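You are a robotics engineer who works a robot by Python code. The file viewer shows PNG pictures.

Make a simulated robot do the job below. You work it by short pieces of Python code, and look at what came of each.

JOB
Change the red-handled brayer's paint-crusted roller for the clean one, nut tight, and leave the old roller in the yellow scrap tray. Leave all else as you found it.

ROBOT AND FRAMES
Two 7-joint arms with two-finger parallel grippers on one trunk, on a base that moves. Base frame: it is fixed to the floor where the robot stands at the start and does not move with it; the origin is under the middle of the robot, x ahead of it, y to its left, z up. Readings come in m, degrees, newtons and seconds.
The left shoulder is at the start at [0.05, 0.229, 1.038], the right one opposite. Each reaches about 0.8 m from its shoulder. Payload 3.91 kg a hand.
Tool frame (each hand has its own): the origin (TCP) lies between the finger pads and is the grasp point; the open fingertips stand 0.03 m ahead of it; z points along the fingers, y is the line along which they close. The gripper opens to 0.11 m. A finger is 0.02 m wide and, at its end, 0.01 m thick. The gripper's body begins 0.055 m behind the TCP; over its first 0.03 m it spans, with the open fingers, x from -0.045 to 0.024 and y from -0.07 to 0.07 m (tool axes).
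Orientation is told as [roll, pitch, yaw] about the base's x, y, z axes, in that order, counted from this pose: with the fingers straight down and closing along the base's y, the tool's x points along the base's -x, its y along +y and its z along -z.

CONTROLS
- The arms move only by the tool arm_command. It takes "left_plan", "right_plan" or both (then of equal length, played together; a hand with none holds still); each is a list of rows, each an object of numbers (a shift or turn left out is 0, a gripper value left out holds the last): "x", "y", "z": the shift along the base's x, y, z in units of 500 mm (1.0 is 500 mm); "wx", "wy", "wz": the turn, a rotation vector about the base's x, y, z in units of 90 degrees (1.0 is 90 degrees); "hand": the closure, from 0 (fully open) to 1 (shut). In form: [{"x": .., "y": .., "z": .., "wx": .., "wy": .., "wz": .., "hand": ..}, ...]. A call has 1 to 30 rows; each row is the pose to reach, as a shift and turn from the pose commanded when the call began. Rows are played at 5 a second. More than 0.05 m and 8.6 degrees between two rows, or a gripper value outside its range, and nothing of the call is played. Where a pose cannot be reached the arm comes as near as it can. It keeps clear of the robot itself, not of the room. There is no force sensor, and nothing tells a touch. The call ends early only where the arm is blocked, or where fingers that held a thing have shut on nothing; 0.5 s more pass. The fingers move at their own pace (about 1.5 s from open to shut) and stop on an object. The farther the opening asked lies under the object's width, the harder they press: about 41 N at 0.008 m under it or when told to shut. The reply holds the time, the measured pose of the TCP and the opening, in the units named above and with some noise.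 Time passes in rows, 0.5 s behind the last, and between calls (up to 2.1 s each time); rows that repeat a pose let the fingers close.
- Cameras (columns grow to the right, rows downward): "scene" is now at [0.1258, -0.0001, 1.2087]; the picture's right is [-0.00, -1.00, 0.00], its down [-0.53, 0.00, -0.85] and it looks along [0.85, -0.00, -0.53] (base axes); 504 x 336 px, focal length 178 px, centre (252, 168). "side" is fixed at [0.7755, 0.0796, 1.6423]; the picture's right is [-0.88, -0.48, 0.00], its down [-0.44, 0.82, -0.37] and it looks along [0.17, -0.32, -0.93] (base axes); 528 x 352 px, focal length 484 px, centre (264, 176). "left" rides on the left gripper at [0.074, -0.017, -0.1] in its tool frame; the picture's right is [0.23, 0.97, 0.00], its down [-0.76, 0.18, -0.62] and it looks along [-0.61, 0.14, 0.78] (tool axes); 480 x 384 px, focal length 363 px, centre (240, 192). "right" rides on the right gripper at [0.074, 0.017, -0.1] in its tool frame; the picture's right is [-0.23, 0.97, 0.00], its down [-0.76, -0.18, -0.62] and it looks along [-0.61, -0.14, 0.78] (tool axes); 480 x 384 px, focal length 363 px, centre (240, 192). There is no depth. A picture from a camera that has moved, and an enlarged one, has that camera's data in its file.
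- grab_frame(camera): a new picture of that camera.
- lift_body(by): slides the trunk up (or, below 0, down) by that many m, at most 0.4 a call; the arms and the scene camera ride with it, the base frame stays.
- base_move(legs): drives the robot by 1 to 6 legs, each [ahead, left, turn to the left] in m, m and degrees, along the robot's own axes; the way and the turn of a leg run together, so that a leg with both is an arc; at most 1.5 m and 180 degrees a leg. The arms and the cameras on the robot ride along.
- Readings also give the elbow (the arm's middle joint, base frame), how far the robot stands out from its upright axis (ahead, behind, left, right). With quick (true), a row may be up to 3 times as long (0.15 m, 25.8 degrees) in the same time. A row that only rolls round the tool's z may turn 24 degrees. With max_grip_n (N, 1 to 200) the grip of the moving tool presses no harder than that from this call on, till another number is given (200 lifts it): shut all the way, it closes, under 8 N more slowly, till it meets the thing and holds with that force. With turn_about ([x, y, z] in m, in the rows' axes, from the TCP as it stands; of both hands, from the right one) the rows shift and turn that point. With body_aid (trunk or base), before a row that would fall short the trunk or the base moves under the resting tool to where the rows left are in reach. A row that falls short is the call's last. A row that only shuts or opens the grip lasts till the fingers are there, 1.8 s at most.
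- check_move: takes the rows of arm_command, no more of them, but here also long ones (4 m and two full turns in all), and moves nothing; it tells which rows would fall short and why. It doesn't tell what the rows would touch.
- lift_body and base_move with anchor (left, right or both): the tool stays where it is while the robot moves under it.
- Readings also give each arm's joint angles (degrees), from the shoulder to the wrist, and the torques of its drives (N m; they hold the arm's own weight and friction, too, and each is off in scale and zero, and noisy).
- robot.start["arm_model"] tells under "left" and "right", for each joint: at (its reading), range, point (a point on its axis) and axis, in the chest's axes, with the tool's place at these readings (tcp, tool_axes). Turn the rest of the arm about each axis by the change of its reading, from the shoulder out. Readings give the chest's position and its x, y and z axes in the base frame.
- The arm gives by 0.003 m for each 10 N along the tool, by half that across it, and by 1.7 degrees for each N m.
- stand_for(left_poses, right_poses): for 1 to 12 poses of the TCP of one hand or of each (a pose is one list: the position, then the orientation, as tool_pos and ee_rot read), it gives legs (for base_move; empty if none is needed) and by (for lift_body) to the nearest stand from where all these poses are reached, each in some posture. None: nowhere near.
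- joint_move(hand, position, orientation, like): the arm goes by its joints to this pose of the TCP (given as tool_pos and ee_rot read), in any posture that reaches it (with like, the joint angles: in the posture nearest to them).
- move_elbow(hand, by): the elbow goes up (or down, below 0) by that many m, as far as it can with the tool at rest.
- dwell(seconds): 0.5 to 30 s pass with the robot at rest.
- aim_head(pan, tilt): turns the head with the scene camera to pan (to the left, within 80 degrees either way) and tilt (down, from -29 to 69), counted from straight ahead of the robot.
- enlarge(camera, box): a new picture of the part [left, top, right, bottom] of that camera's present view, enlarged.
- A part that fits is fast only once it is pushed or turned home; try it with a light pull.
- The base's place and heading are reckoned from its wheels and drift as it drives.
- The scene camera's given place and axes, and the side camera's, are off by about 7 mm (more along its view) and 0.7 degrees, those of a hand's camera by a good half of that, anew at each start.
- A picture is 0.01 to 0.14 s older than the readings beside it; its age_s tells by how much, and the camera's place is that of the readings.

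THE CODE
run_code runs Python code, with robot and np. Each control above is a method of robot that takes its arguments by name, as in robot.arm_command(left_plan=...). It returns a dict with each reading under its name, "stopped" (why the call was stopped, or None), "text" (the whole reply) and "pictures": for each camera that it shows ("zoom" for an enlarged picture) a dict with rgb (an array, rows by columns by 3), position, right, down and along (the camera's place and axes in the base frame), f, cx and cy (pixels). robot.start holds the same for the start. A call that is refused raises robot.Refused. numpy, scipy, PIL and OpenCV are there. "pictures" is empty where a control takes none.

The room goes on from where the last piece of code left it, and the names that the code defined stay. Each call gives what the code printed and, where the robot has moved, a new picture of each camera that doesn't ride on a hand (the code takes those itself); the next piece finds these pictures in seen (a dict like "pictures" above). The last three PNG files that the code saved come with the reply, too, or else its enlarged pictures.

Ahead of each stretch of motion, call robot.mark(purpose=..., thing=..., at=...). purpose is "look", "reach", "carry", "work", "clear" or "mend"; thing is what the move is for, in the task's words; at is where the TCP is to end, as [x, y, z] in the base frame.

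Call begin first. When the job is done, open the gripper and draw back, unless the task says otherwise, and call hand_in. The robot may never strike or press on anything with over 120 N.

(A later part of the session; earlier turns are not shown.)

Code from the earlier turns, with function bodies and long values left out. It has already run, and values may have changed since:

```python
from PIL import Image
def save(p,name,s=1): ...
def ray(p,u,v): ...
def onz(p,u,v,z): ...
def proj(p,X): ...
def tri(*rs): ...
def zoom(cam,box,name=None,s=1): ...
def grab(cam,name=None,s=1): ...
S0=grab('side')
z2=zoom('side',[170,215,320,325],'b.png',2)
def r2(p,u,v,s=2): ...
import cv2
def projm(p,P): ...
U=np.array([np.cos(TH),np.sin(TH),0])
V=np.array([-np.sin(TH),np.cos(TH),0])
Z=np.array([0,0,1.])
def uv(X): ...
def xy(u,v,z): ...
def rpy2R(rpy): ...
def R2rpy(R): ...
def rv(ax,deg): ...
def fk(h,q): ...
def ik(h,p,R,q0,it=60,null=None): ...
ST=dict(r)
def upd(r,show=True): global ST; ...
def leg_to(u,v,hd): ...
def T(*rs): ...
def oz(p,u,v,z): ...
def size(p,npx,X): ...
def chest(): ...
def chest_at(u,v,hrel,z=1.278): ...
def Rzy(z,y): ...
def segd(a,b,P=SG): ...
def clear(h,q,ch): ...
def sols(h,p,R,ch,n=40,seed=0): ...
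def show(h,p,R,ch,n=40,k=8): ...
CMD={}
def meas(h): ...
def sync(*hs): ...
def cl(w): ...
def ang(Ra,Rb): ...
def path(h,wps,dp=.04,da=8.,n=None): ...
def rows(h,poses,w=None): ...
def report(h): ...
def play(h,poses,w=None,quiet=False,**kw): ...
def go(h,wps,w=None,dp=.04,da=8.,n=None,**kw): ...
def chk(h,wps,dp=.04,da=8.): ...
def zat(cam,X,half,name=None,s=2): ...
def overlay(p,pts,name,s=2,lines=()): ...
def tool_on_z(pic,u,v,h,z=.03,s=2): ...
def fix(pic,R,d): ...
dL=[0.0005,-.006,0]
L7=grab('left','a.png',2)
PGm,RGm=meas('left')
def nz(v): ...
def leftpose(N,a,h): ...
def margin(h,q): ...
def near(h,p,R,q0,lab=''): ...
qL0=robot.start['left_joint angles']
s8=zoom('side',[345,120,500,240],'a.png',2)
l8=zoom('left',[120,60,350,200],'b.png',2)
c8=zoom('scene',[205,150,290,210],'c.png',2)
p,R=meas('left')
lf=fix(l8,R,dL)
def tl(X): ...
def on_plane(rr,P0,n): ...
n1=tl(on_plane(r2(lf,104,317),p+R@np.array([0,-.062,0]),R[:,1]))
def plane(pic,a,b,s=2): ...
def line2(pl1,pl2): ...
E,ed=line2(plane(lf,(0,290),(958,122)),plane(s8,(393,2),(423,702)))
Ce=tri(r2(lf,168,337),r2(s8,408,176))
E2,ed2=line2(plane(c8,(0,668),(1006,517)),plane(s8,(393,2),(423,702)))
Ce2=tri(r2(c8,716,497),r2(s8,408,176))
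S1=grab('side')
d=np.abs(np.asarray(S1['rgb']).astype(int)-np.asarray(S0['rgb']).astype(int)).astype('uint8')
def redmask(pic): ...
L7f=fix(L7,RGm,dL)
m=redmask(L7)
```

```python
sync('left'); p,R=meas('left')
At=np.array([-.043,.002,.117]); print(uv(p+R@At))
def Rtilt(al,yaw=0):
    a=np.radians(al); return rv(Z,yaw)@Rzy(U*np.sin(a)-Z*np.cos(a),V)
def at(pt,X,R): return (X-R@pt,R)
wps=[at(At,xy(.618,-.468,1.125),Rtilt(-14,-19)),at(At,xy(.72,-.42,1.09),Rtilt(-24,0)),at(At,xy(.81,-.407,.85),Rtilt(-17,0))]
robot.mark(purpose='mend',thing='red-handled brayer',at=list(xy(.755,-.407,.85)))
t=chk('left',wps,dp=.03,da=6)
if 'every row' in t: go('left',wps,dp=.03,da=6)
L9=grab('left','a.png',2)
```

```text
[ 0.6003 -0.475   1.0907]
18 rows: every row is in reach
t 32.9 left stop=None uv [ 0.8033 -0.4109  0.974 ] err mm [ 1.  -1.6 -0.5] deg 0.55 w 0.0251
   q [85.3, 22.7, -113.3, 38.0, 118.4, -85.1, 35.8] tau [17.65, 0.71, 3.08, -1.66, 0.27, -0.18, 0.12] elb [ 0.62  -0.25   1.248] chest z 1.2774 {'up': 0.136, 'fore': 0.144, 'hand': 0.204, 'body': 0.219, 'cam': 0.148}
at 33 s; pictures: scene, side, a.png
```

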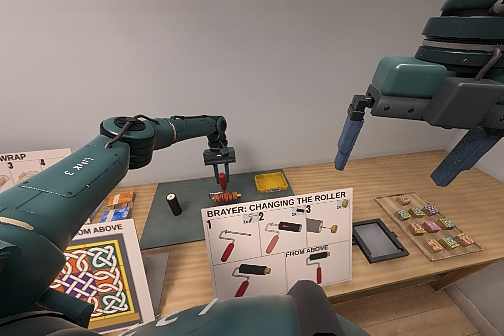

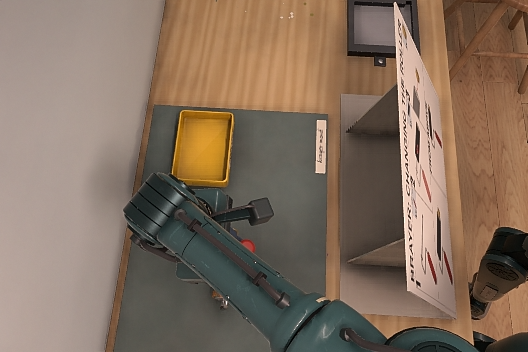

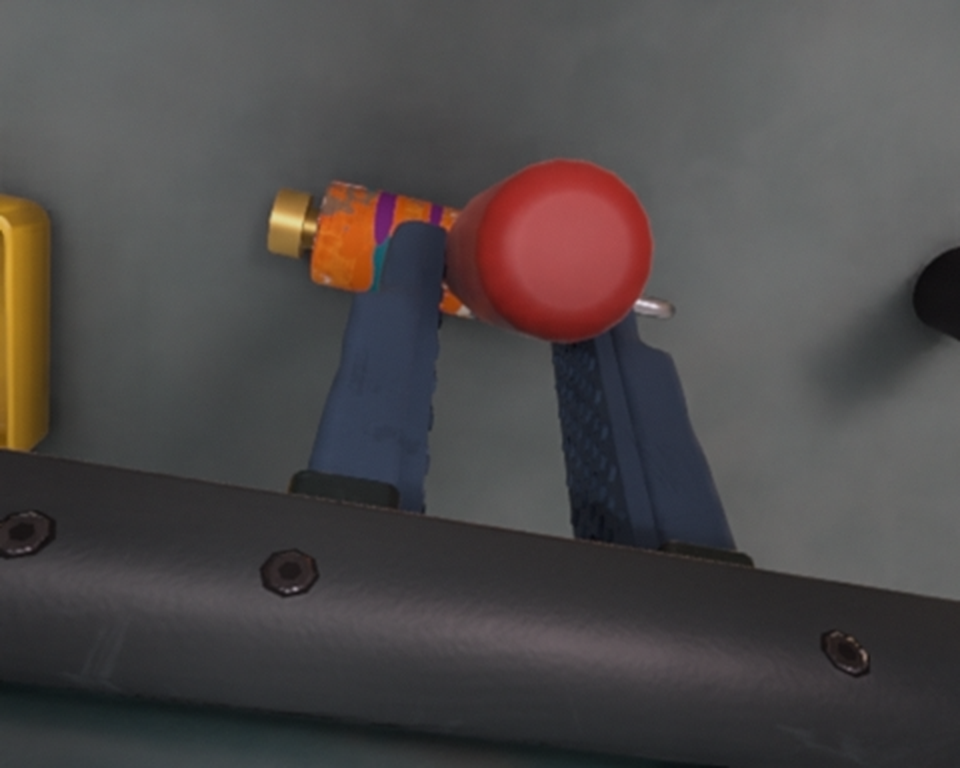

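```python
Pt=np.array([.009,0,.025])
wps=[at(At,xy(.83,-.406,.833),Rtilt(-5)),at(At,xy(.845,-.406,.827),Rtilt(5))]
for th_,ua in((38,.85),(24,.852),(10,.854),(-1.5,.854)):
    a=np.radians(th_); wps.append(at(Pt,xy(ua-.112*np.cos(a),-.4075,.828+.112*np.sin(a)),Rtilt(5)))
print([uv(w[0]) for w in wps])
t=chk('left',wps,dp=.02,da=6)
if 'every row' in t: go('left',wps,dp=.02,da=6)
L10=grab('left','a.png',2)
```

```text
[array([ 0.7974, -0.408 ,  0.9533]), array([ 0.792 , -0.408 ,  0.9398]), array([ 0.7685, -0.4075,  0.9226]), array([ 0.7565, -0.4075,  0.8992]), array([ 0.7505, -0.4075,  0.8731]), array([ 0.7488, -0.4075,  0.8508])]
9 rows: every row is in reach
t 35.1 left stop=None uv [ 0.7466 -0.4113  0.8503] err mm [-0.4 -4.4 -0.5] deg 0.53 w 0.0251
   q [81.0, 31.6, -122.6, 73.2, 87.7, -50.1, 70.8] tau [13.25, 0.63, 4.12, -0.61, 0.21, -0.15, 0.1] elb [ 0.62  -0.196  1.224] chest z 1.2766 {'up': 0.107, 'fore': 0.072, 'hand': 0.109, 'body': 0.127, 'cam': 0.05}
at 35 s; pictures: scene, side, a.png
```

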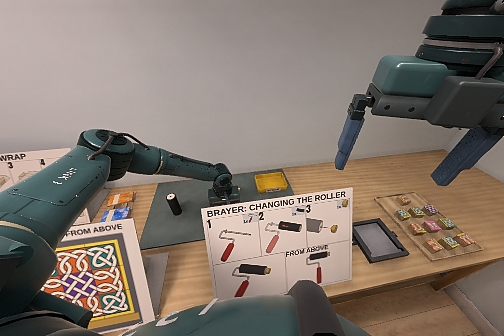

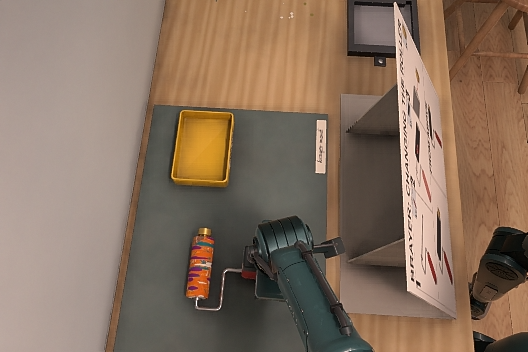

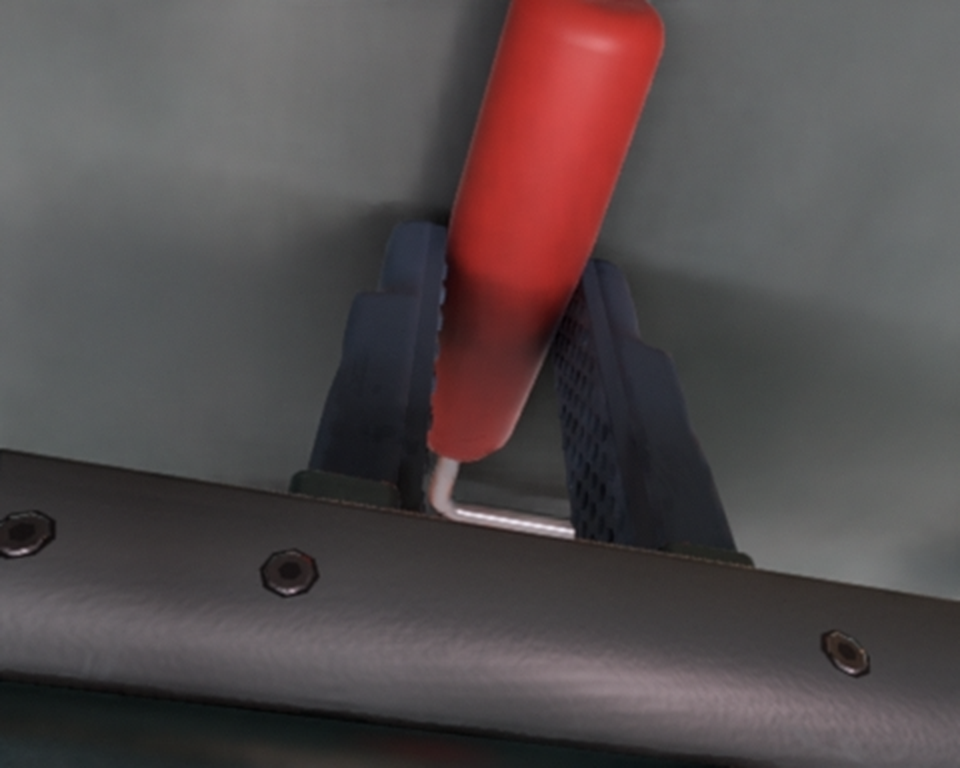

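```python
sync('left'); p,R=CMD['left']
p1=p-.0045*Z
play('left',[(p1,R),(p1,R)],w=[None,.036],quiet=True)
R2_=rv(V,5)@R; print(uv(R2_[:,2]))
go('left',[(p1-.0164*U-.0038*Z,R2_)],n=3)
L11=grab('left','a.png',2)
pm,Rm=meas('left'); f=fix(L11,Rm,dL); m=redmask(L11)
for du in np.arange(-.045,.02,.005):
    vs=np.linspace(-.03,.03,601); P=np.array([pm+du*U+v*V-.0185*Z for v in vs]); mx,my=projm(f,P[None]); val=cv2.remap(m.astype('float32'),mx,my,cv2.INTER_LINEAR)[0]
    print(round(du,3),round(val.sum()*.1,2),round((val*vs).sum()/max(val.sum(),1e-6),4))
```

```text
[-0.0018 -0.0058 -1.    ]
t 37.0 left stop=None uv [ 0.7304 -0.4098  0.8419] err mm [-0.4  1.4 -0.1] deg 0.35 w 0.0361
   q [78.9, 31.3, -120.6, 71.7, 92.2, -52.7, 66.7] tau [13.95, 0.71, 3.82, 0.01, 0.08, 0.09, 0.13] elb [ 0.62  -0.198  1.214] chest z 1.2766 {'up': 0.097, 'fore': 0.068, 'hand': 0.102, 'body': 0.115, 'cam': 0.042}
-0.045 0.0 0.0
-0.04 18.25 -0.0011
-0.035 24.13 -0.0006
-0.03 24.38 -0.0006
-0.025 24.72 -0.0006
-0.02 24.99 -0.0006
-0.015 25.38 -0.0006
-0.01 25.67 -0.0005
-0.005 24.88 -0.0001
-0.0 22.6 0.0007
0.005 20.01 0.001
0.01 17.28 0.0004
0.015 14.46 -0.0006
at 37 s; pictures: scene, side, a.png
```

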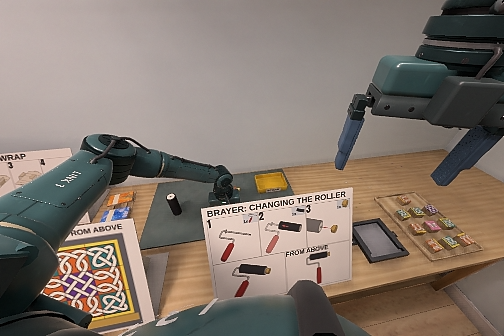

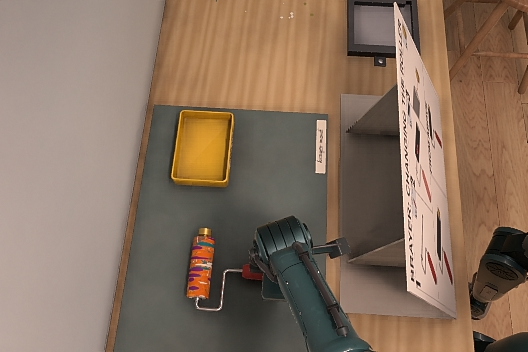

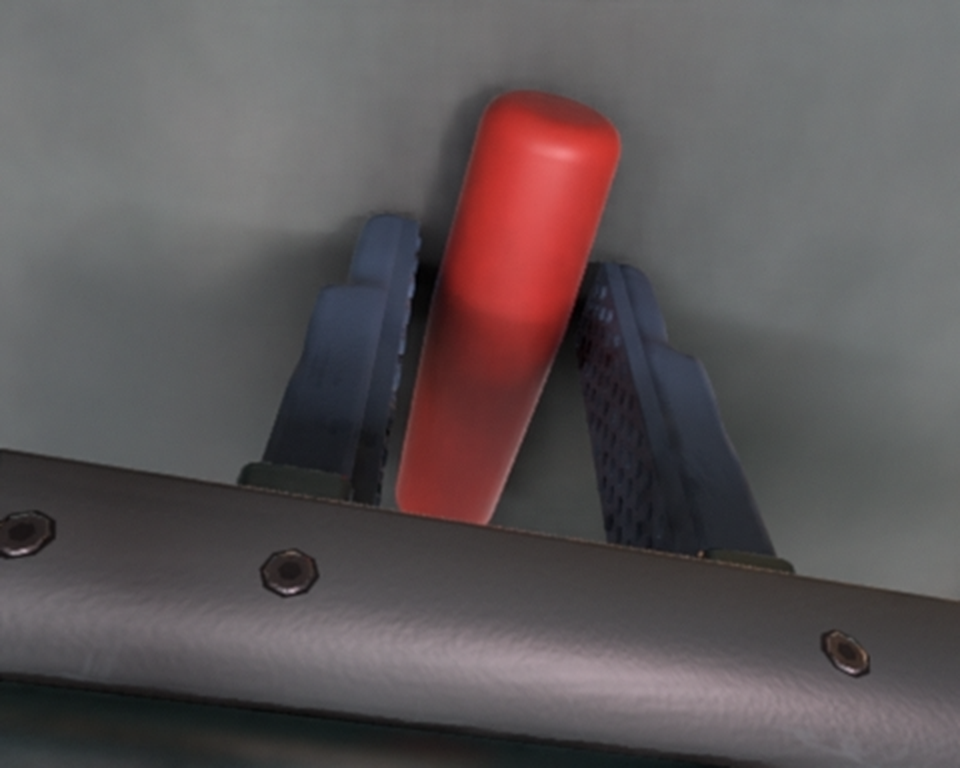

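```python
p,R=CMD['left']
play('left',[(p-.001*Z,R),(p-.001*Z,R)],w=[None,0])
PG2,RG2=meas('left'); L12=grab('left'); STG2=dict(ST)
robot.mark(purpose='carry',thing='red-handled brayer',at=list(xy(.77,-.41,1.02)))
go('left',[(xy(.738,-.411,.89),R),(xy(.765,-.411,.95),R),(xy(.775,-.411,1.03),R)],dp=.02)
L13=grab('left','a.png',2)
```

```text
t 37.7 left stop=None uv [ 0.7315 -0.4118  0.8408] err mm [ 1.4  0.1 -0.2] deg 0.45 w 0.0254
   q [78.8, 31.2, -120.6, 71.2, 92.3, -52.6, 66.4] tau [13.56, -0.16, 4.08, -0.26, 0.19, 0.01, 0.11] elb [ 0.622 -0.198  1.215] chest z 1.2766 {'up': 0.097, 'fore': 0.069, 'hand': 0.104, 'body': 0.117, 'cam': 0.044}
t 40.2 left stop=None uv [ 0.775  -0.4096  1.0296] err mm [-0.6  1.3 -0.4] deg 0.68 w 0.0251
   q [98.1, 37.5, -114.8, 76.9, 101.6, -72.7, 60.6] tau [15.84, -1.4, 6.05, -1.53, 0.07, 0.06, 0.04] elb [ 0.621 -0.167  1.306] chest z 1.2779 {'up': 0.179, 'fore': 0.183, 'hand': 0.154, 'body': 0.168, 'cam': 0.099}
at 40 s; pictures: scene, side, a.png
```

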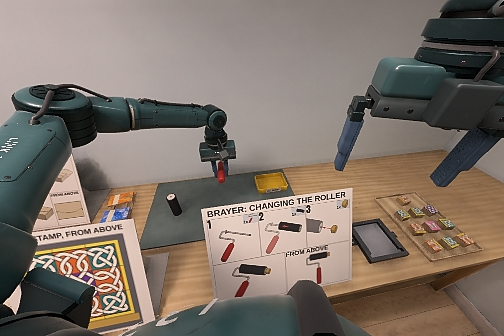

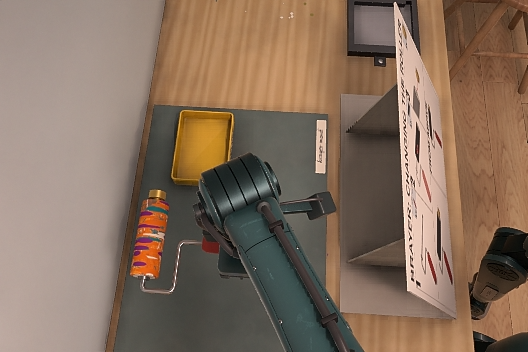

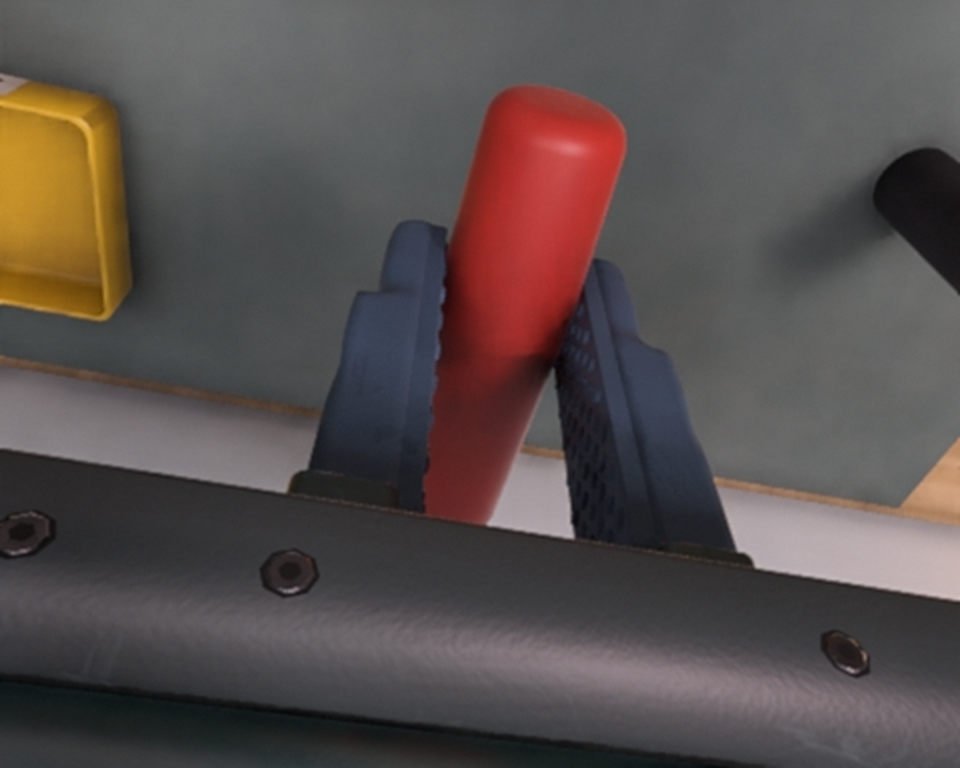

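```python
L14=grab('left')
def hend(pic):
    m=redmask(pic)[30:120,215:330]; ys,xs=np.mgrid[30:120,215:330]
    top=120-m[:,45:80].sum(0).mean(); return round(top,2),round((m*xs).sum()/m.sum(),2)
print(hend(L12),hend(L13),hend(L14))
nutL=np.array([-.1285,-.0665,.013]); aL=np.array([0,-1.,0]); hL=nz([-1,0,-.035])
for N,a,h in(((.41,-.15,-.035),(-.1,-.25,.96),(.9,-.35,0)),((.41,-.15,-.035),(0,-.3,.95),(.85,-.5,0)),((.42,-.16,-.035),(0,-.25,.97),(.9,-.4,0))):
    N=np.array(N);a=nz(a); p,R=leftpose(N,a,h); print(N,a,p,R[:,2],'cam',p+R@np.array([.1,-.017,-.11]))
    near('left',p,R,qL0,'L'); near('left',p,R,ST['left_joint angles'],'L')
    Rn=Rzy(-a,[0,-1,0])
    q=near('right',N+.02*a,Rn,[110,35,-75,110,-50,90,60],'nut'); near('right',N+.08*a,Rn,q,'pre')
    for az in(-120,-95):
        d=np.array([np.cos(np.radians(az)),np.sin(np.radians(az)),0]); d=nz(d-a*(d@a)); g=np.radians(55)
        z=-(a*np.cos(g)+d*np.sin(g)); Rr=Rzy(z,np.cross(z,a))
        q1=near('right',N-.06*a-.01*z,Rr,q,f'roller az{az}'); near('right',N+.065*a-.01*z,Rr,q1,'   up')
```

```text
(np.float64(48.79), np.float64(270.62)) (np.float64(45.46), np.float64(270.98)) (np.float64(45.32), np.float64(270.93))
[ 0.41  -0.15  -0.035] [-0.1003 -0.2507  0.9628] [ 0.3035 -0.0712 -0.0946] [-0.3814 -0.8841 -0.27  ] cam [ 0.2519  0.0612 -0.0479]
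   L [ 49.  25. -53. 117. 109. -60.  48.] 0.0 elb [ 0.28  0.35 -0.18]
   L [ 78.  35. -85. 117. 139. -37.  28.] 0.0 elb [ 0.31  0.39 -0.06]
   nut [110.  50. -83. 111. -68.  91.  64.] 0.0 elb [ 0.25 -0.45  0.08]
   pre [116.  49. -79. 105. -63.  98.  63.] 0.0001 elb [ 0.24 -0.45  0.1 ]
   roller az-120 [ 79.  79. -84. 132. -73.  19. -21.] 0.0 elb [ 0.13 -0.53 -0.01]
      up [ 92.  83. -72. 130. -57.  37. -17.] 0.0 elb [ 0.11 -0.53  0.01]
   roller az-95 [ 69.  71. -70. 116. -38.  45. -69.] 0.0 elb [ 0.16 -0.52 -0.04]
      up [ 83.  74. -63. 114. -34.  57. -55.] 0.0 elb [ 0.15 -0.52 -0.  ]
[ 0.41  -0.15  -0.035] [ 0.     -0.3011  0.9536] [ 0.3069 -0.0557 -0.075 ] [-0.5194 -0.8148 -0.2573] cam [ 0.2786  0.0783 -0.0148]
   L [ 53.  24. -51. 111. 120. -69.  50.] 0.0 elb [ 0.29  0.34 -0.16]
   L [ 81.  34. -84. 111. 150. -49.  27.] 0.0 elb [ 0.32  0.39 -0.04]
   nut [108.  50. -82. 107. -63.  92.  62.] 0.0 elb [ 0.25 -0.45  0.07]
   pre [114.  49. -79. 100. -59.  99.  60.] 0.0001 elb [ 0.25 -0.45  0.09]
   roller az-120 [ 76.  78. -80. 132. -68.  21. -19.] 0.0001 elb [ 0.13 -0.53 -0.02]
      up [ 88.  82. -68. 126. -53.  40. -16.] 0.0 elb [ 0.11 -0.53  0.01]
   roller az-95 [ 65.  70. -67. 116. -36.  46. -66.] 0.0001 elb [ 0.16 -0.51 -0.04]
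      up [ 79.  72. -60. 111. -32.  59. -52.] 0.0 elb [ 0.16 -0.52 -0.01]
[ 0.42  -0.16  -0.035] [ 0.     -0.2496  0.9684] [ 0.3094 -0.0789 -0.0828] [-0.4272 -0.8755 -0.2257] cam [ 0.2659  0.0546 -0.0308]
   L [ 50.  22. -52. 113. 113. -61.  51.] 0.0 elb [ 0.28  0.33 -0.18]
   L [ 77.  32. -83. 113. 144. -40.  29.] 0.0001 elb [ 0.32  0.38 -0.06]
   nut [109.  48. -83. 104. -65.  95.  61.] 0.0 elb [ 0.26 -0.45  0.07]
   pre [114.  47. -80.  97. -60. 102.  59.] 0.0001 elb [ 0.25 -0.44  0.1 ]
   roller az-120 [ 77.  78. -80. 129. -65.  25. -23.] 0.0 elb [ 0.13 -0.53 -0.01]
      up [ 90.  80. -69. 123. -54.  44. -16.] 0.0 elb [ 0.12 -0.53  0.01]
   roller az-95 [ 68.  70. -68. 113. -37.  50. -65.] 0.0 elb [ 0.17 -0.51 -0.04]
      up [ 82.  71. -62. 108. -34.  63. -51.] 0.0 elb [ 0.17 -0.52 -0.01]
at 40 s; pictures: none, as the robot has not moved
```

```python
Nc=np.array([.41,-.15,-.035]); ac=nz([-.06,-.25,.96]); plc,Rlc=leftpose(Nc,ac,(.9,-.35,0))
c,Rc=chest(); p,R=CMD['left']
wps=[(xy(.775,-.41,1.12),rv(U,-22)@R),(xy(.74,-.425,1.23),rv(Z,-12)@rv(U,-60)@R),(c+Rc@np.array([.42,.13,-.01]),Rc@Rlc)]
print([uv(w[1][:,2]) for w in wps])
robot.mark(purpose='carry',thing='red-handled brayer',at=list(wps[-1][0]))
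t=chk('left',wps,dp=.022,da=5.5)
if 'every row' in t: go('left',wps,dp=.022,da=5.5)
L15=grab('left','a.png',2); print(hend(L15))
```

```text
[array([-0.0018, -0.38  , -0.925 ]), array([-0.1824, -0.8496, -0.4949]), array([-0.7219, -0.6433, -0.2549])]
19 rows: every row is in reach
t 44.5 left stop=None uv [ 0.61   -0.4651  1.2673] err mm [ 0.4  0.1 -0.5] deg 0.74 w 0.0251
   q [72.8, 50.0, -57.9, 92.4, 150.4, -82.4, 24.9] tau [12.36, 0.83, 6.29, 1.33, 1.33, 0.7, -0.11] elb [ 0.597 -0.098  1.224] chest z 1.2762 {'up': 0.103, 'fore': 0.108, 'hand': 0.189, 'body': 0.157, 'cam': 0.215}
(np.float64(47.28), np.float64(269.72))
at 44 s; pictures: scene, side, a.png
```

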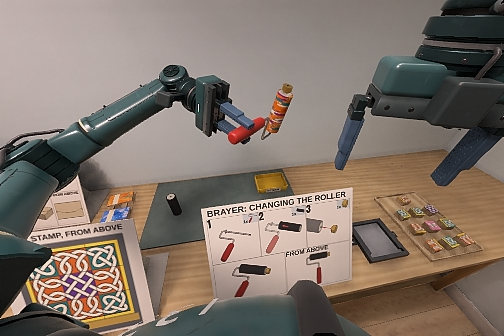

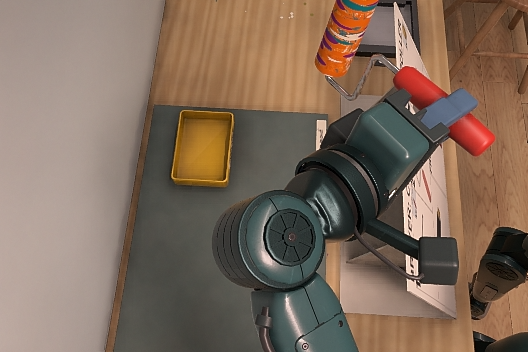

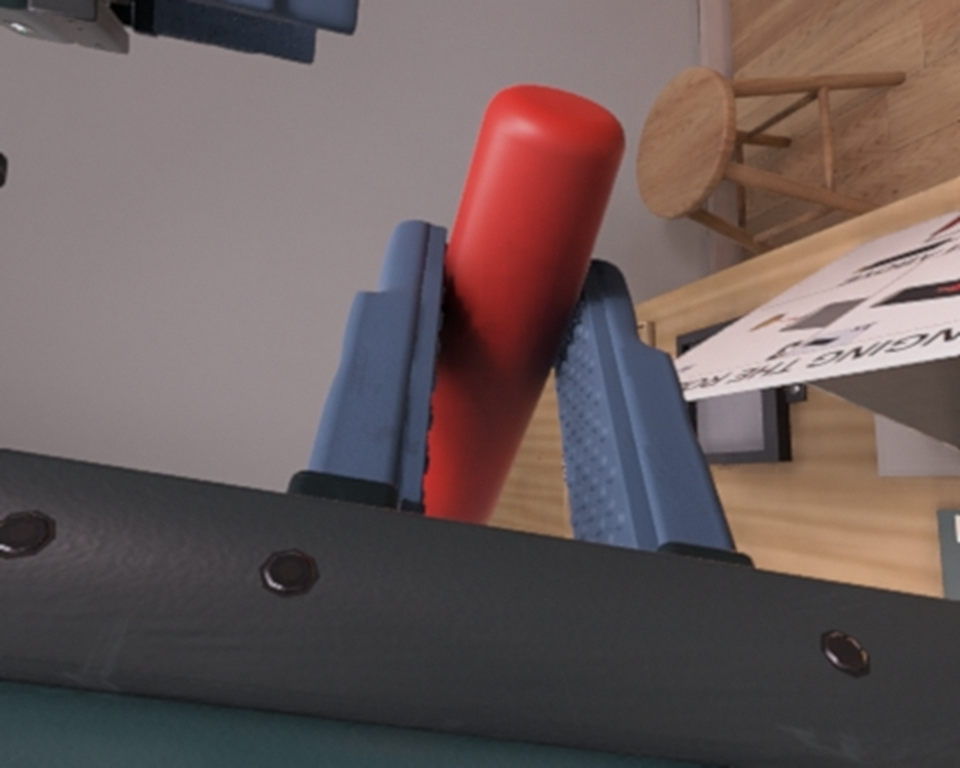

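```python
def play2(pl_,pr_,wl=None,wr=None,**kw):
    r=robot.arm_command(left_plan=rows('left',pl_,wl),right_plan=rows('right',pr_,wr),**kw); upd(r,False); CMD['left']=pl_[-1];CMD['right']=pr_[-1]
    report('left');report('right')
    if r['stopped'] or 'short' in r['text']: print(r['text']); sync()
    return r
c2,Rc2=chest_at(.163,-.48,45)
robot.mark(purpose='carry',thing='red-handled brayer',at=list(c2+Rc2@plc))
upd(robot.base_move(legs=[leg_to(.163,-.48,69.9)]))
upd(robot.aim_head(pan=-25,tilt=35)); sync()
c,Rc=chest()
Nw=c+Rc@Nc; aw=Rc@ac; Rn=Rc@Rzy(-ac,[0,-1,0])
wl=[(c+Rc@np.array([.37,.03,-.085]),Rc@Rlc),(c+Rc@plc,Rc@Rlc)]; wr=[(Nw+.095*aw,Rn)]
pl_=path('left',wl,dp=.025); pr_=path('right',wr,n=len(pl_))
print(robot.check_move(left_plan=rows('left',pl_),right_plan=rows('right',pr_))['text'])
```

```text
t 51.8 stopped stopped in leg 1: the robot was blocked (the scanner: something stands in the base's way); the commanded pose is now the measured one
left [0.4216, 0.0722, 1.2688] uv [ 0.4128 -0.112   1.2688] [-75.1, 2.7, 39.4] w 0.0251 q [72.6, 50.1, -57.8, 92.4, 150.5, -82.2, 24.6] elb [0.0839 0.0457 1.2219]
right [0.5936, -0.1136, 1.2998] uv [ 0.4906 -0.353   1.2998] [0.0, -0.2, -117.7] w 0.1098 q [142.7, 33.7, -108.8, 111.5, -45.5, 88.0, 69.6] elb [ 0.5668 -0.6455  1.4864]
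base [0.3446, -0.3613, 62.3] chest uv [ 0.1588 -0.4709  1.2767] out [0.55, 0.295, 0.528, 0.451]
t 53.2 stopped None
left [0.4216, 0.0722, 1.2688] uv [ 0.4128 -0.112   1.2688] [-75.1, 2.7, 39.4] w 0.0251 q [72.6, 50.1, -57.8, 92.4, 150.5, -82.2, 24.6] elb [0.0839 0.0457 1.2219]
right [0.5936, -0.1136, 1.2998] uv [ 0.4906 -0.353   1.2998] [0.0, -0.2, -117.7] w 0.1098 q [142.7, 33.7, -108.8, 111.5, -45.5, 88.0, 69.6] elb [ 0.5668 -0.6455  1.4864]
base [0.3446, -0.3613, 62.3] chest uv [ 0.1588 -0.4709  1.2767] out [0.55, 0.295, 0.528, 0.451]
every row is in reach
at 53 s; pictures: scene, side
```

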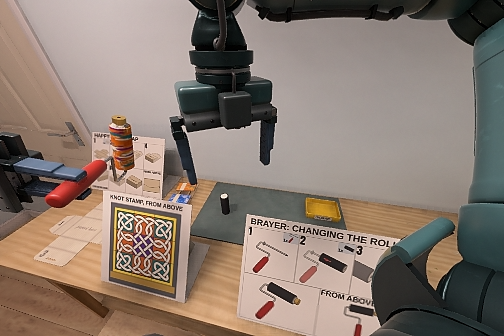

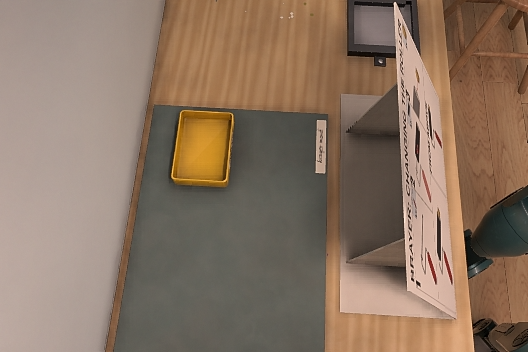

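```python
za=zoom('scene',[205,180,265,225],'a.png',2)
zb=zoom('scene',[295,185,355,230],'b.png',2)
ch=chest()
def tiltR(g,az,flip=False):
    g=np.radians(g);az=np.radians(az); d=U*np.cos(az)+V*np.sin(az); z=d*np.sin(g)-Z*np.cos(g); y=np.cross(d,Z)
    return Rzy(z,-y if flip else y)
for fw in(0,10,20):
    R=rv(V,-fw)@tiltR(35,90); print('tray',fw,uv(R[:,2]),uv(R[:,0])); show('right',xy(.87,-.635,.833)-.018*R[:,2],R,ch,n=30,k=4)
for az in(50,70):
    R=tiltR(55,az); print('clean',az); show('right',xy(.79,-.21,.875)-.012*R[:,2],R,ch,n=30,k=5)
print('nut'); R=tiltR(0,90); show('right',xy(.76,-.52,.845),R,ch,n=30,k=5)
```

```text
tray 0 [ 0.      0.5736 -0.8192] [0.     0.8192 0.5736]
  none
tray 10 [ 0.1422  0.5736 -0.8067] [-0.0996  0.8192  0.5649]
   [  36.   28.   61.   39. -164.   87. -119.] elb [ 0.57 -0.65  1.07] {'up': -0.04, 'fore': -0.039, 'hand': 0.219, 'body': 0.174, 'cam': 0.256}
   [ 47.  25.  85.  39. -12. -88.  50.] elb [ 0.59 -0.62  1.09] {'up': -0.029, 'fore': -0.024, 'hand': 0.219, 'body': 0.174, 'cam': 0.256}
   [  32.   61.  -52.   39.  -52.   55. -108.] elb [ 0.58 -0.77  1.14] {'up': 0.022, 'fore': 0.017, 'hand': 0.219, 'body': 0.174, 'cam': 0.256}
   [  71.   58. -143.   39. -159.  -49.   47.] elb [ 0.62 -0.73  1.2 ] {'up': 0.088, 'fore': 0.08, 'hand': 0.219, 'body': 0.174, 'cam': 0.256}
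tray 20 [ 0.2802  0.5736 -0.7698] [-0.1962  0.8192  0.539 ]
   [  17.   33.   34.   51. -126.   75. -111.] elb [ 0.52 -0.71  1.04] {'up': -0.014, 'fore': -0.041, 'hand': 0.2, 'body': 0.161, 'cam': 0.23}
   [  11.   46.    8.   51.  -98.   61. -106.] elb [ 0.52 -0.76  1.07] {'up': 0.0, 'fore': -0.038, 'hand': 0.2, 'body': 0.161, 'cam': 0.23}
   [  19.   64.  -39.   51.  -54.   43. -112.] elb [ 0.55 -0.8   1.14] {'up': 0.03, 'fore': 0.007, 'hand': 0.2, 'body': 0.161, 'cam': 0.23}
   [  72.   64. -137.   51. -157.  -36.   33.] elb [ 0.61 -0.76  1.22] {'up': 0.098, 'fore': 0.075, 'hand': 0.2, 'body': 0.161, 'cam': 0.23}
clean 50
   [ 25.  -1.  -1.  67.  14. -38. 162.] elb [ 0.45 -0.53  1.  ] {'up': 0.026, 'fore': -0.041, 'hand': 0.086, 'body': 0.121, 'cam': 0.177}
   [  28.   13.  -25.   67.   16.  -34. -172.] elb [ 0.5  -0.58  1.02] {'up': -0.012, 'fore': -0.039, 'hand': 0.086, 'body': 0.121, 'cam': 0.177}
   [ 31. -22.  35.  67.   7. -42. 127.] elb [ 0.4  -0.44  1.04] {'up': 0.082, 'fore': -0.039, 'hand': 0.086, 'body': 0.121, 'cam': 0.177}
   [  41.   27.  -59.   67.   14.  -28. -136.] elb [ 0.57 -0.6   1.07] {'up': -0.039, 'fore': -0.039, 'hand': 0.086, 'body': 0.121, 'cam': 0.177}
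   [ 84. -21. 147.  67. -14. -38.  43.] elb [ 0.51 -0.36  1.23] {'up': 0.126, 'fore': -0.01, 'hand': 0.086, 'body': 0.121, 'cam': 0.177}
clean 70
   [  30.   -0.    9.   59. -141.   50.  -57.] elb [ 0.48 -0.52  1.02] {'up': 0.012, 'fore': -0.04, 'hand': 0.129, 'body': 0.152, 'cam': 0.196}
   [ 39. -17.  45.  59.  16. -59. 102.] elb [ 0.45 -0.44  1.05] {'up': 0.053, 'fore': -0.045, 'hand': 0.129, 'body': 0.152, 'cam': 0.196}
   [  66.   32. -105.   59.  -45.    2.  -50.] elb [ 0.62 -0.59  1.16] {'up': 0.048, 'fore': 0.039, 'hand': 0.129, 'body': 0.153, 'cam': 0.196}
   [  69.  -23.  113.   59.  159.   58. -114.] elb [ 0.49 -0.37  1.17] {'up': 0.081, 'fore': -0.021, 'hand': 0.129, 'body': 0.153, 'cam': 0.196}
   [ 83. -13. 147.  59. -40. -49.  48.] elb [ 0.54 -0.39  1.22] {'up': 0.103, 'fore': 0.021, 'hand': 0.129, 'body': 0.152, 'cam': 0.196}
nut
code8:29: RuntimeWarning: divide by zero encountered in scalar divide
  dq*=min(1,20/np.abs(dq).max()); q=np.clip(q+dq,rg[:,0],rg[:,1])
   [  17.   20.    9.   79. -164.   99.  -65.] elb [ 0.49 -0.64  1.01] {'up': -0.004, 'fore': -0.04, 'hand': 0.139, 'body': 0.122, 'cam': 0.165}
   [  36.  -11.   54.   79.  146.   93. -101.] elb [ 0.46 -0.47  1.03] {'up': 0.031, 'fore': -0.04, 'hand': 0.139, 'body': 0.122, 'cam': 0.165}
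   [  18.   35.  -11.   79. -143.   92.  -50.] elb [ 0.52 -0.7   1.04] {'up': -0.016, 'fore': -0.043, 'hand': 0.139, 'body': 0.122, 'cam': 0.165}
   [  36.   55.  -54.   79. -116.   73.  -35.] elb [ 0.58 -0.74  1.13] {'up': 0.008, 'fore': 0.007, 'hand': 0.139, 'body': 0.122, 'cam': 0.165}
   [  93.   48. -147.   79.  -72.   37.  -32.] elb [ 0.65 -0.67  1.27] {'up': 0.149, 'fore': 0.1, 'hand': 0.139, 'body': 0.122, 'cam': 0.165}
at 53 s; pictures: a.png, b.png
```

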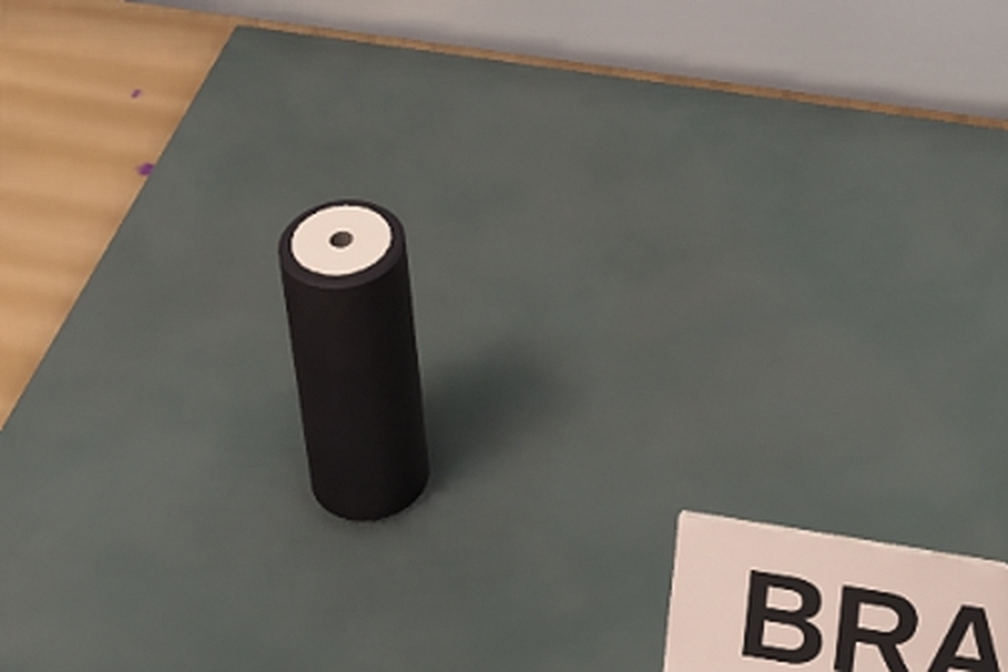

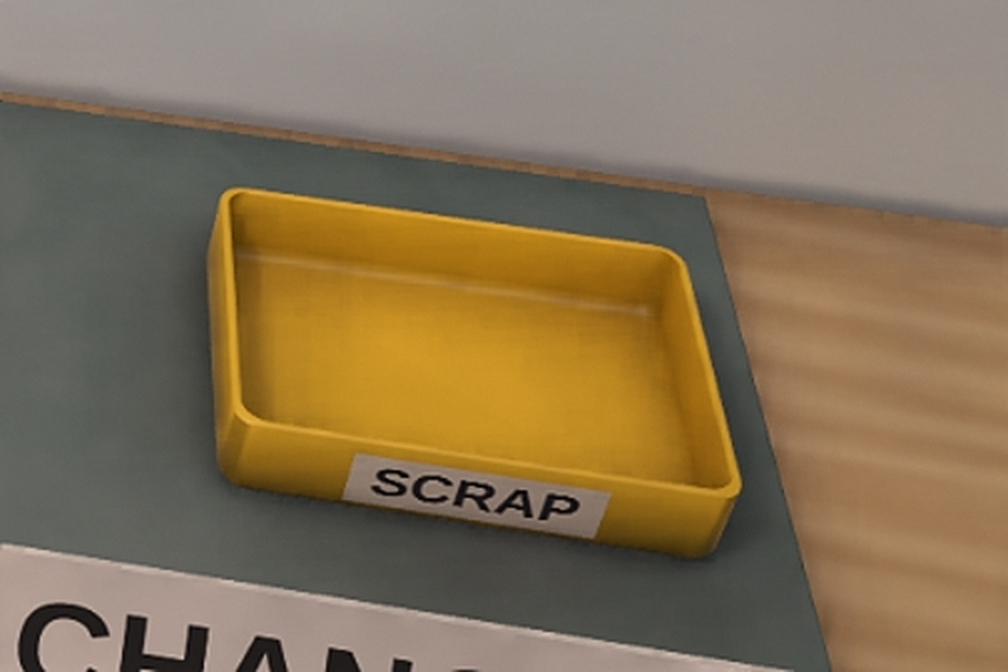

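```python
print('roller top',oz(za,341,239,.912),'foot',oz(za,371,479,.812),'sign',oz(za,680,511,1.07),'mat',oz(za,237,26,.812),oz(zb,705,197,.812))
print('tray',[oz(zb,*a,.846) for a in((224,186),(682,250),(742,498),(236,422))])
robot.mark(purpose='reach',thing='nut',at=list(Nw+.021*aw))
play2(pl_,pr_,wr=.05)
R1=grab('right','a.png',2); RS1=meas('right')
c1=zat('scene',Nw-.02*aw,75,'b.png')
```

```text
roller top [ 0.7858 -0.198   0.912 ] foot [ 0.7852 -0.1984  0.812 ] sign [ 0.5814 -0.3505  1.07  ] mat [ 0.9806 -0.0773  0.812 ] [ 0.9909 -0.7139  0.812 ]
tray [array([ 0.9244, -0.551 ,  0.846 ]), array([ 0.9264, -0.6879,  0.846 ]), array([ 0.8296, -0.6886,  0.846 ]), array([ 0.8268, -0.5518,  0.846 ])]
t 56.0 left stop=None uv [ 0.4413 -0.3452  1.1863] err mm [0.2 0.  0.1] deg 0.25 w 0.0251
   q [67.9, 33.5, -74.1, 117.5, 127.4, -41.9, 39.0] tau [10.89, -0.28, 7.0, 2.17, 0.75, 0.83, -0.09] elb [0.165 0.015 1.181] chest z 1.2769 {'up': 0.363, 'fore': 0.201, 'hand': 0.176, 'body': 0.149, 'cam': 0.265}
t 56.0 right stop=None uv [ 0.5859 -0.3633  1.3329] err mm [ 0.8 -0.4 -0.5] deg 0.24 w 0.05
   q [138.4, 47.2, -107.7, 101.2, -49.2, 88.6, 52.9] tau [10.3, -3.2, 5.2, -2.91, 0.0, -0.29, 0.12] elb [ 0.593 -0.701  1.44 ] chest z 1.2769 {'up': 0.254, 'fore': 0.324, 'hand': 0.294, 'body': 0.287, 'cam': 0.345}
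at 56 s; pictures: scene, side, a.png, b.png
```

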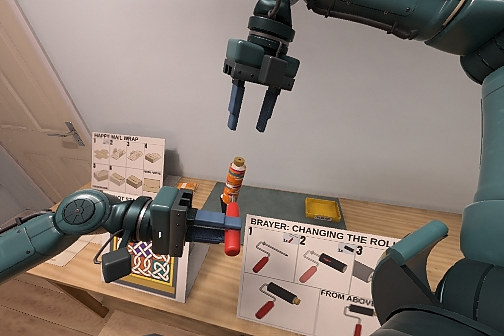

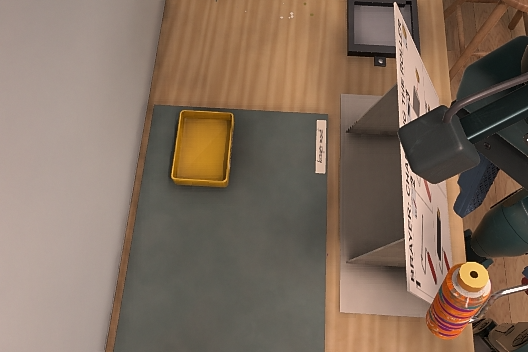

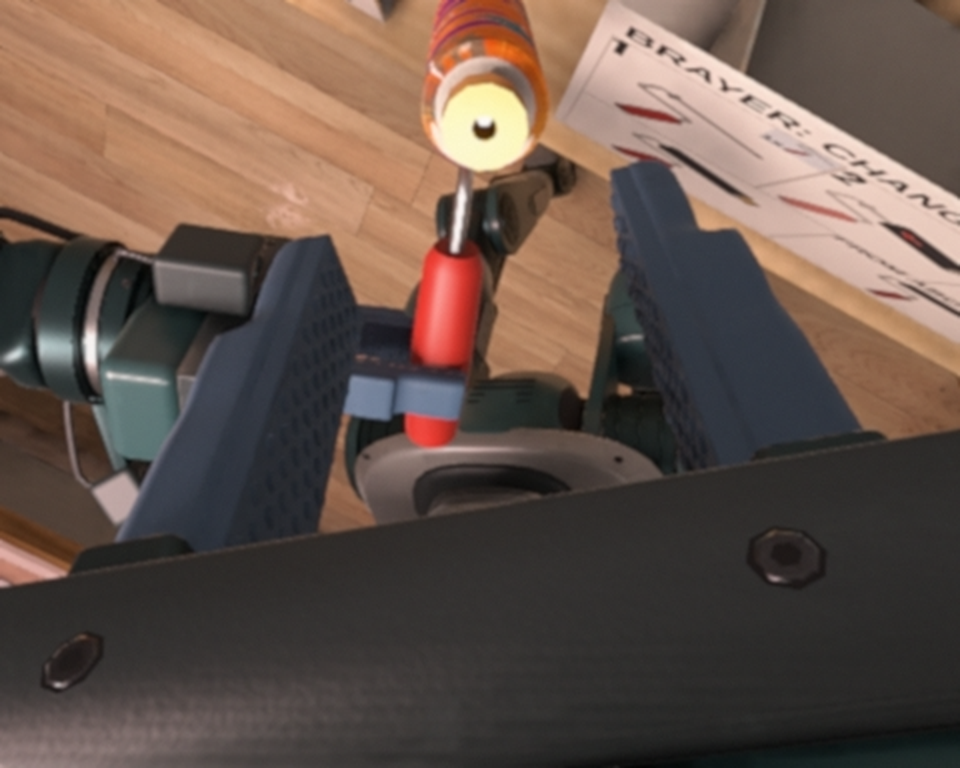

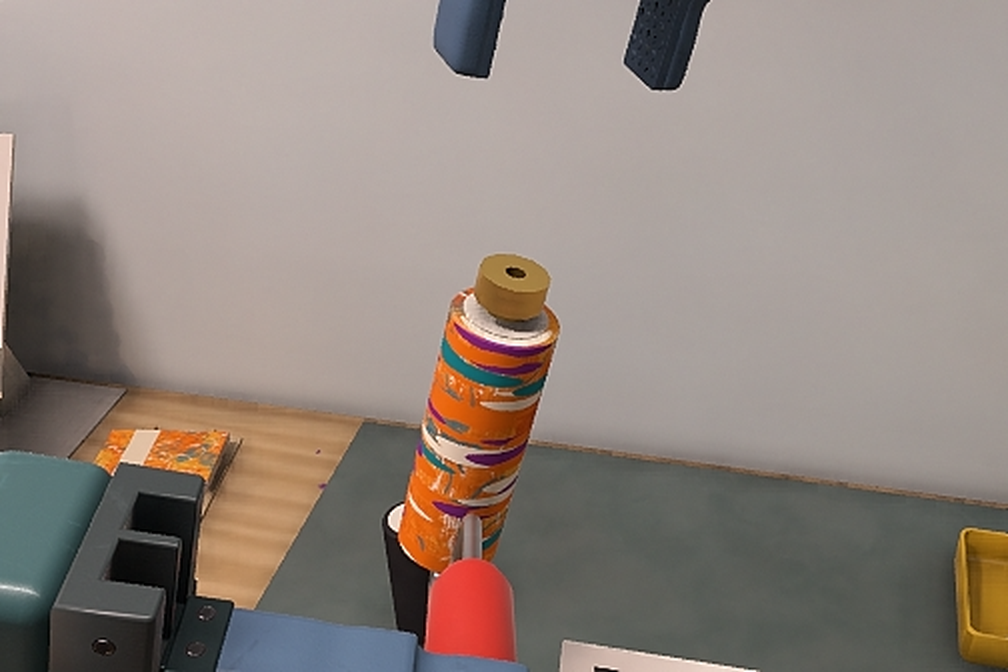

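```python
n1=zoom('right',[202,28,282,92],'a.png',2)
f1=zoom('right',[125,105,205,169],'b.png',2)
f2=zoom('right',[280,68,360,132],'c.png',2)
sc1=zoom('scene',[196,150,280,206]); sd1=zoom('side',[400,255,528,341])
p,R=RS1; print(R.T@(R1['position']-p),R.T@R1['right'],R.T@R1['down'],R.T@R1['along'],R1['f'])
```

```text
[ 0.0726  0.016  -0.0992] [-0.227   0.9738 -0.0012] [-0.7611 -0.1781 -0.6237] [-0.6077 -0.1406  0.7817] 362.6
at 56 s; pictures: a.png, b.png, c.png
```

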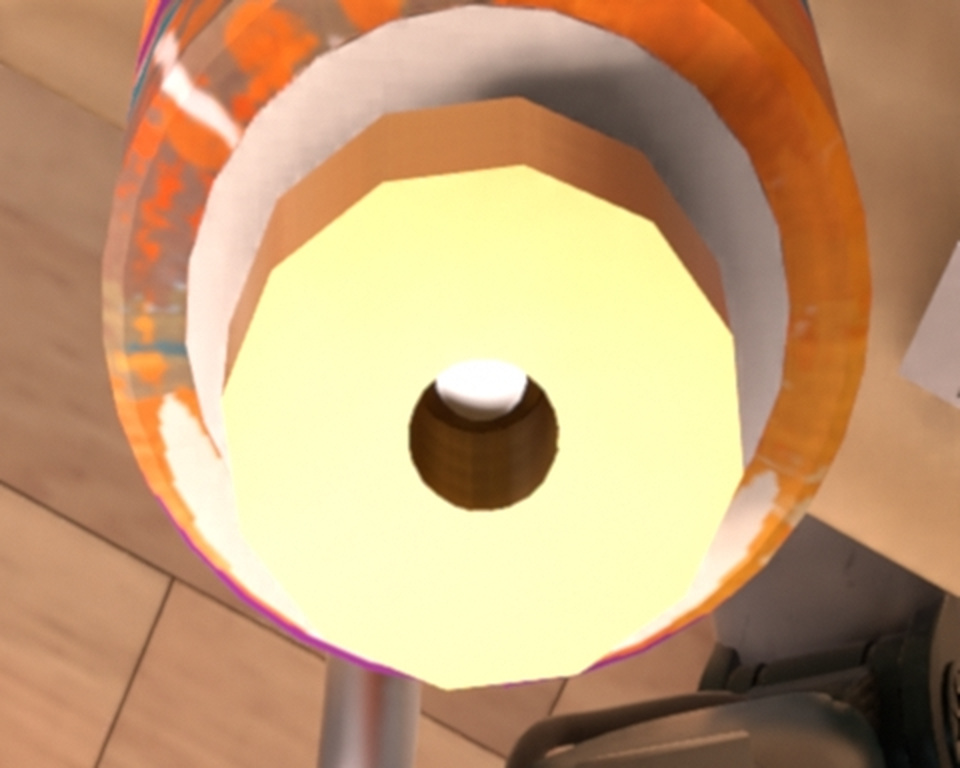

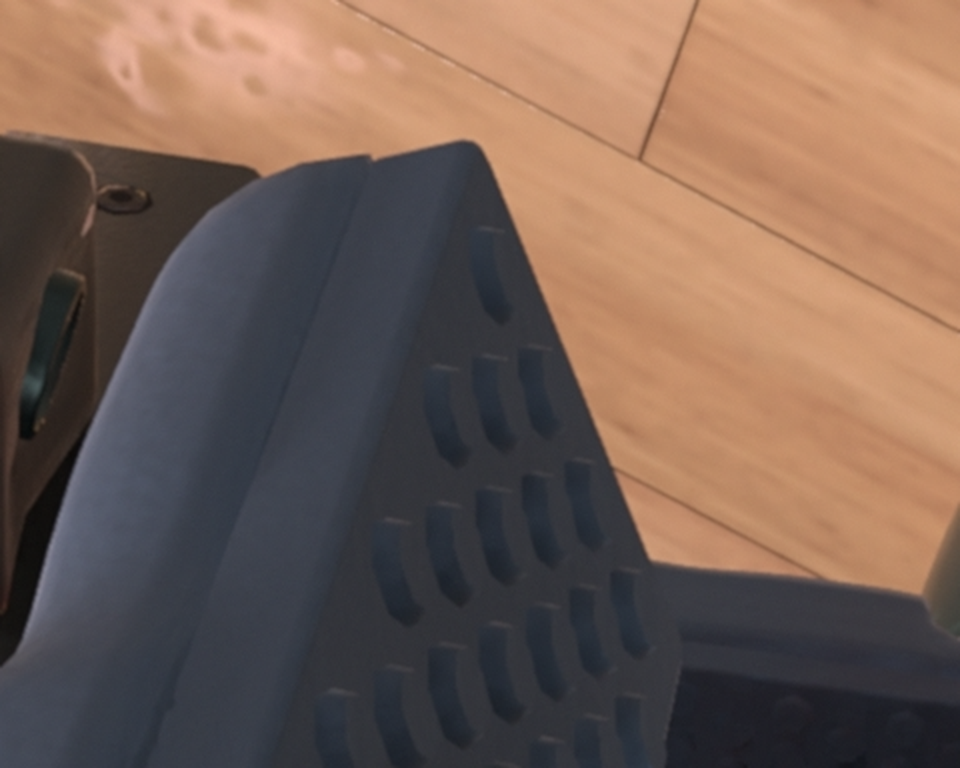

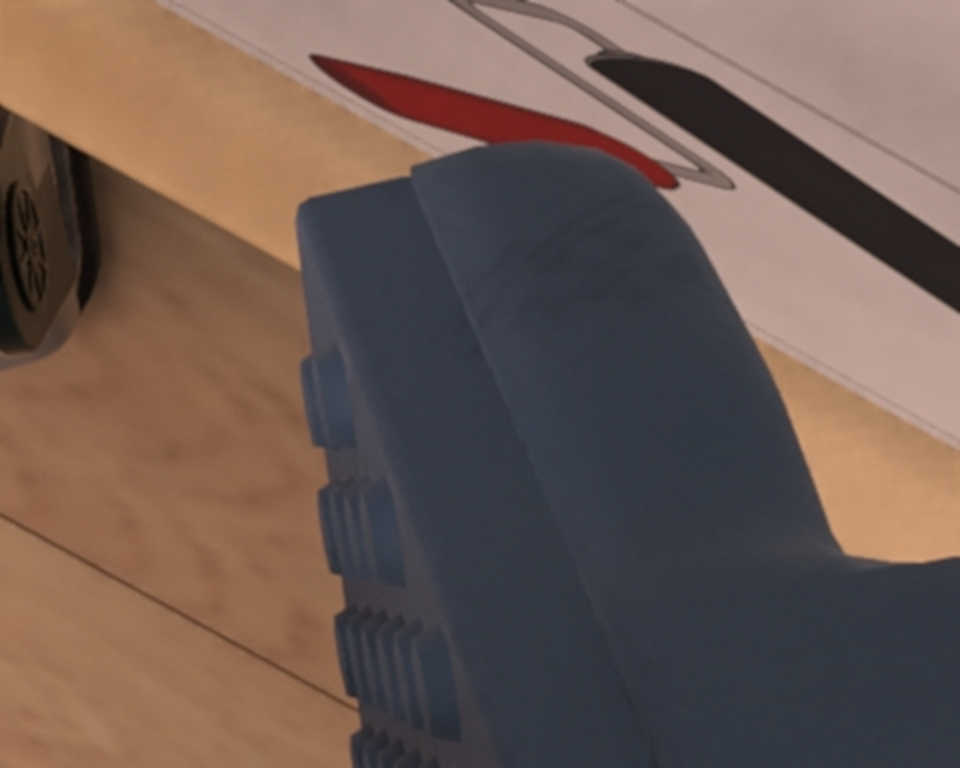

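```python
save(sc1,'a.png',2);save(sd1,'b.png',2); zoom('scene',[227,153,251,173],'c.png',2)
```

```text
at 56 s; pictures: a.png, b.png, c.png
```

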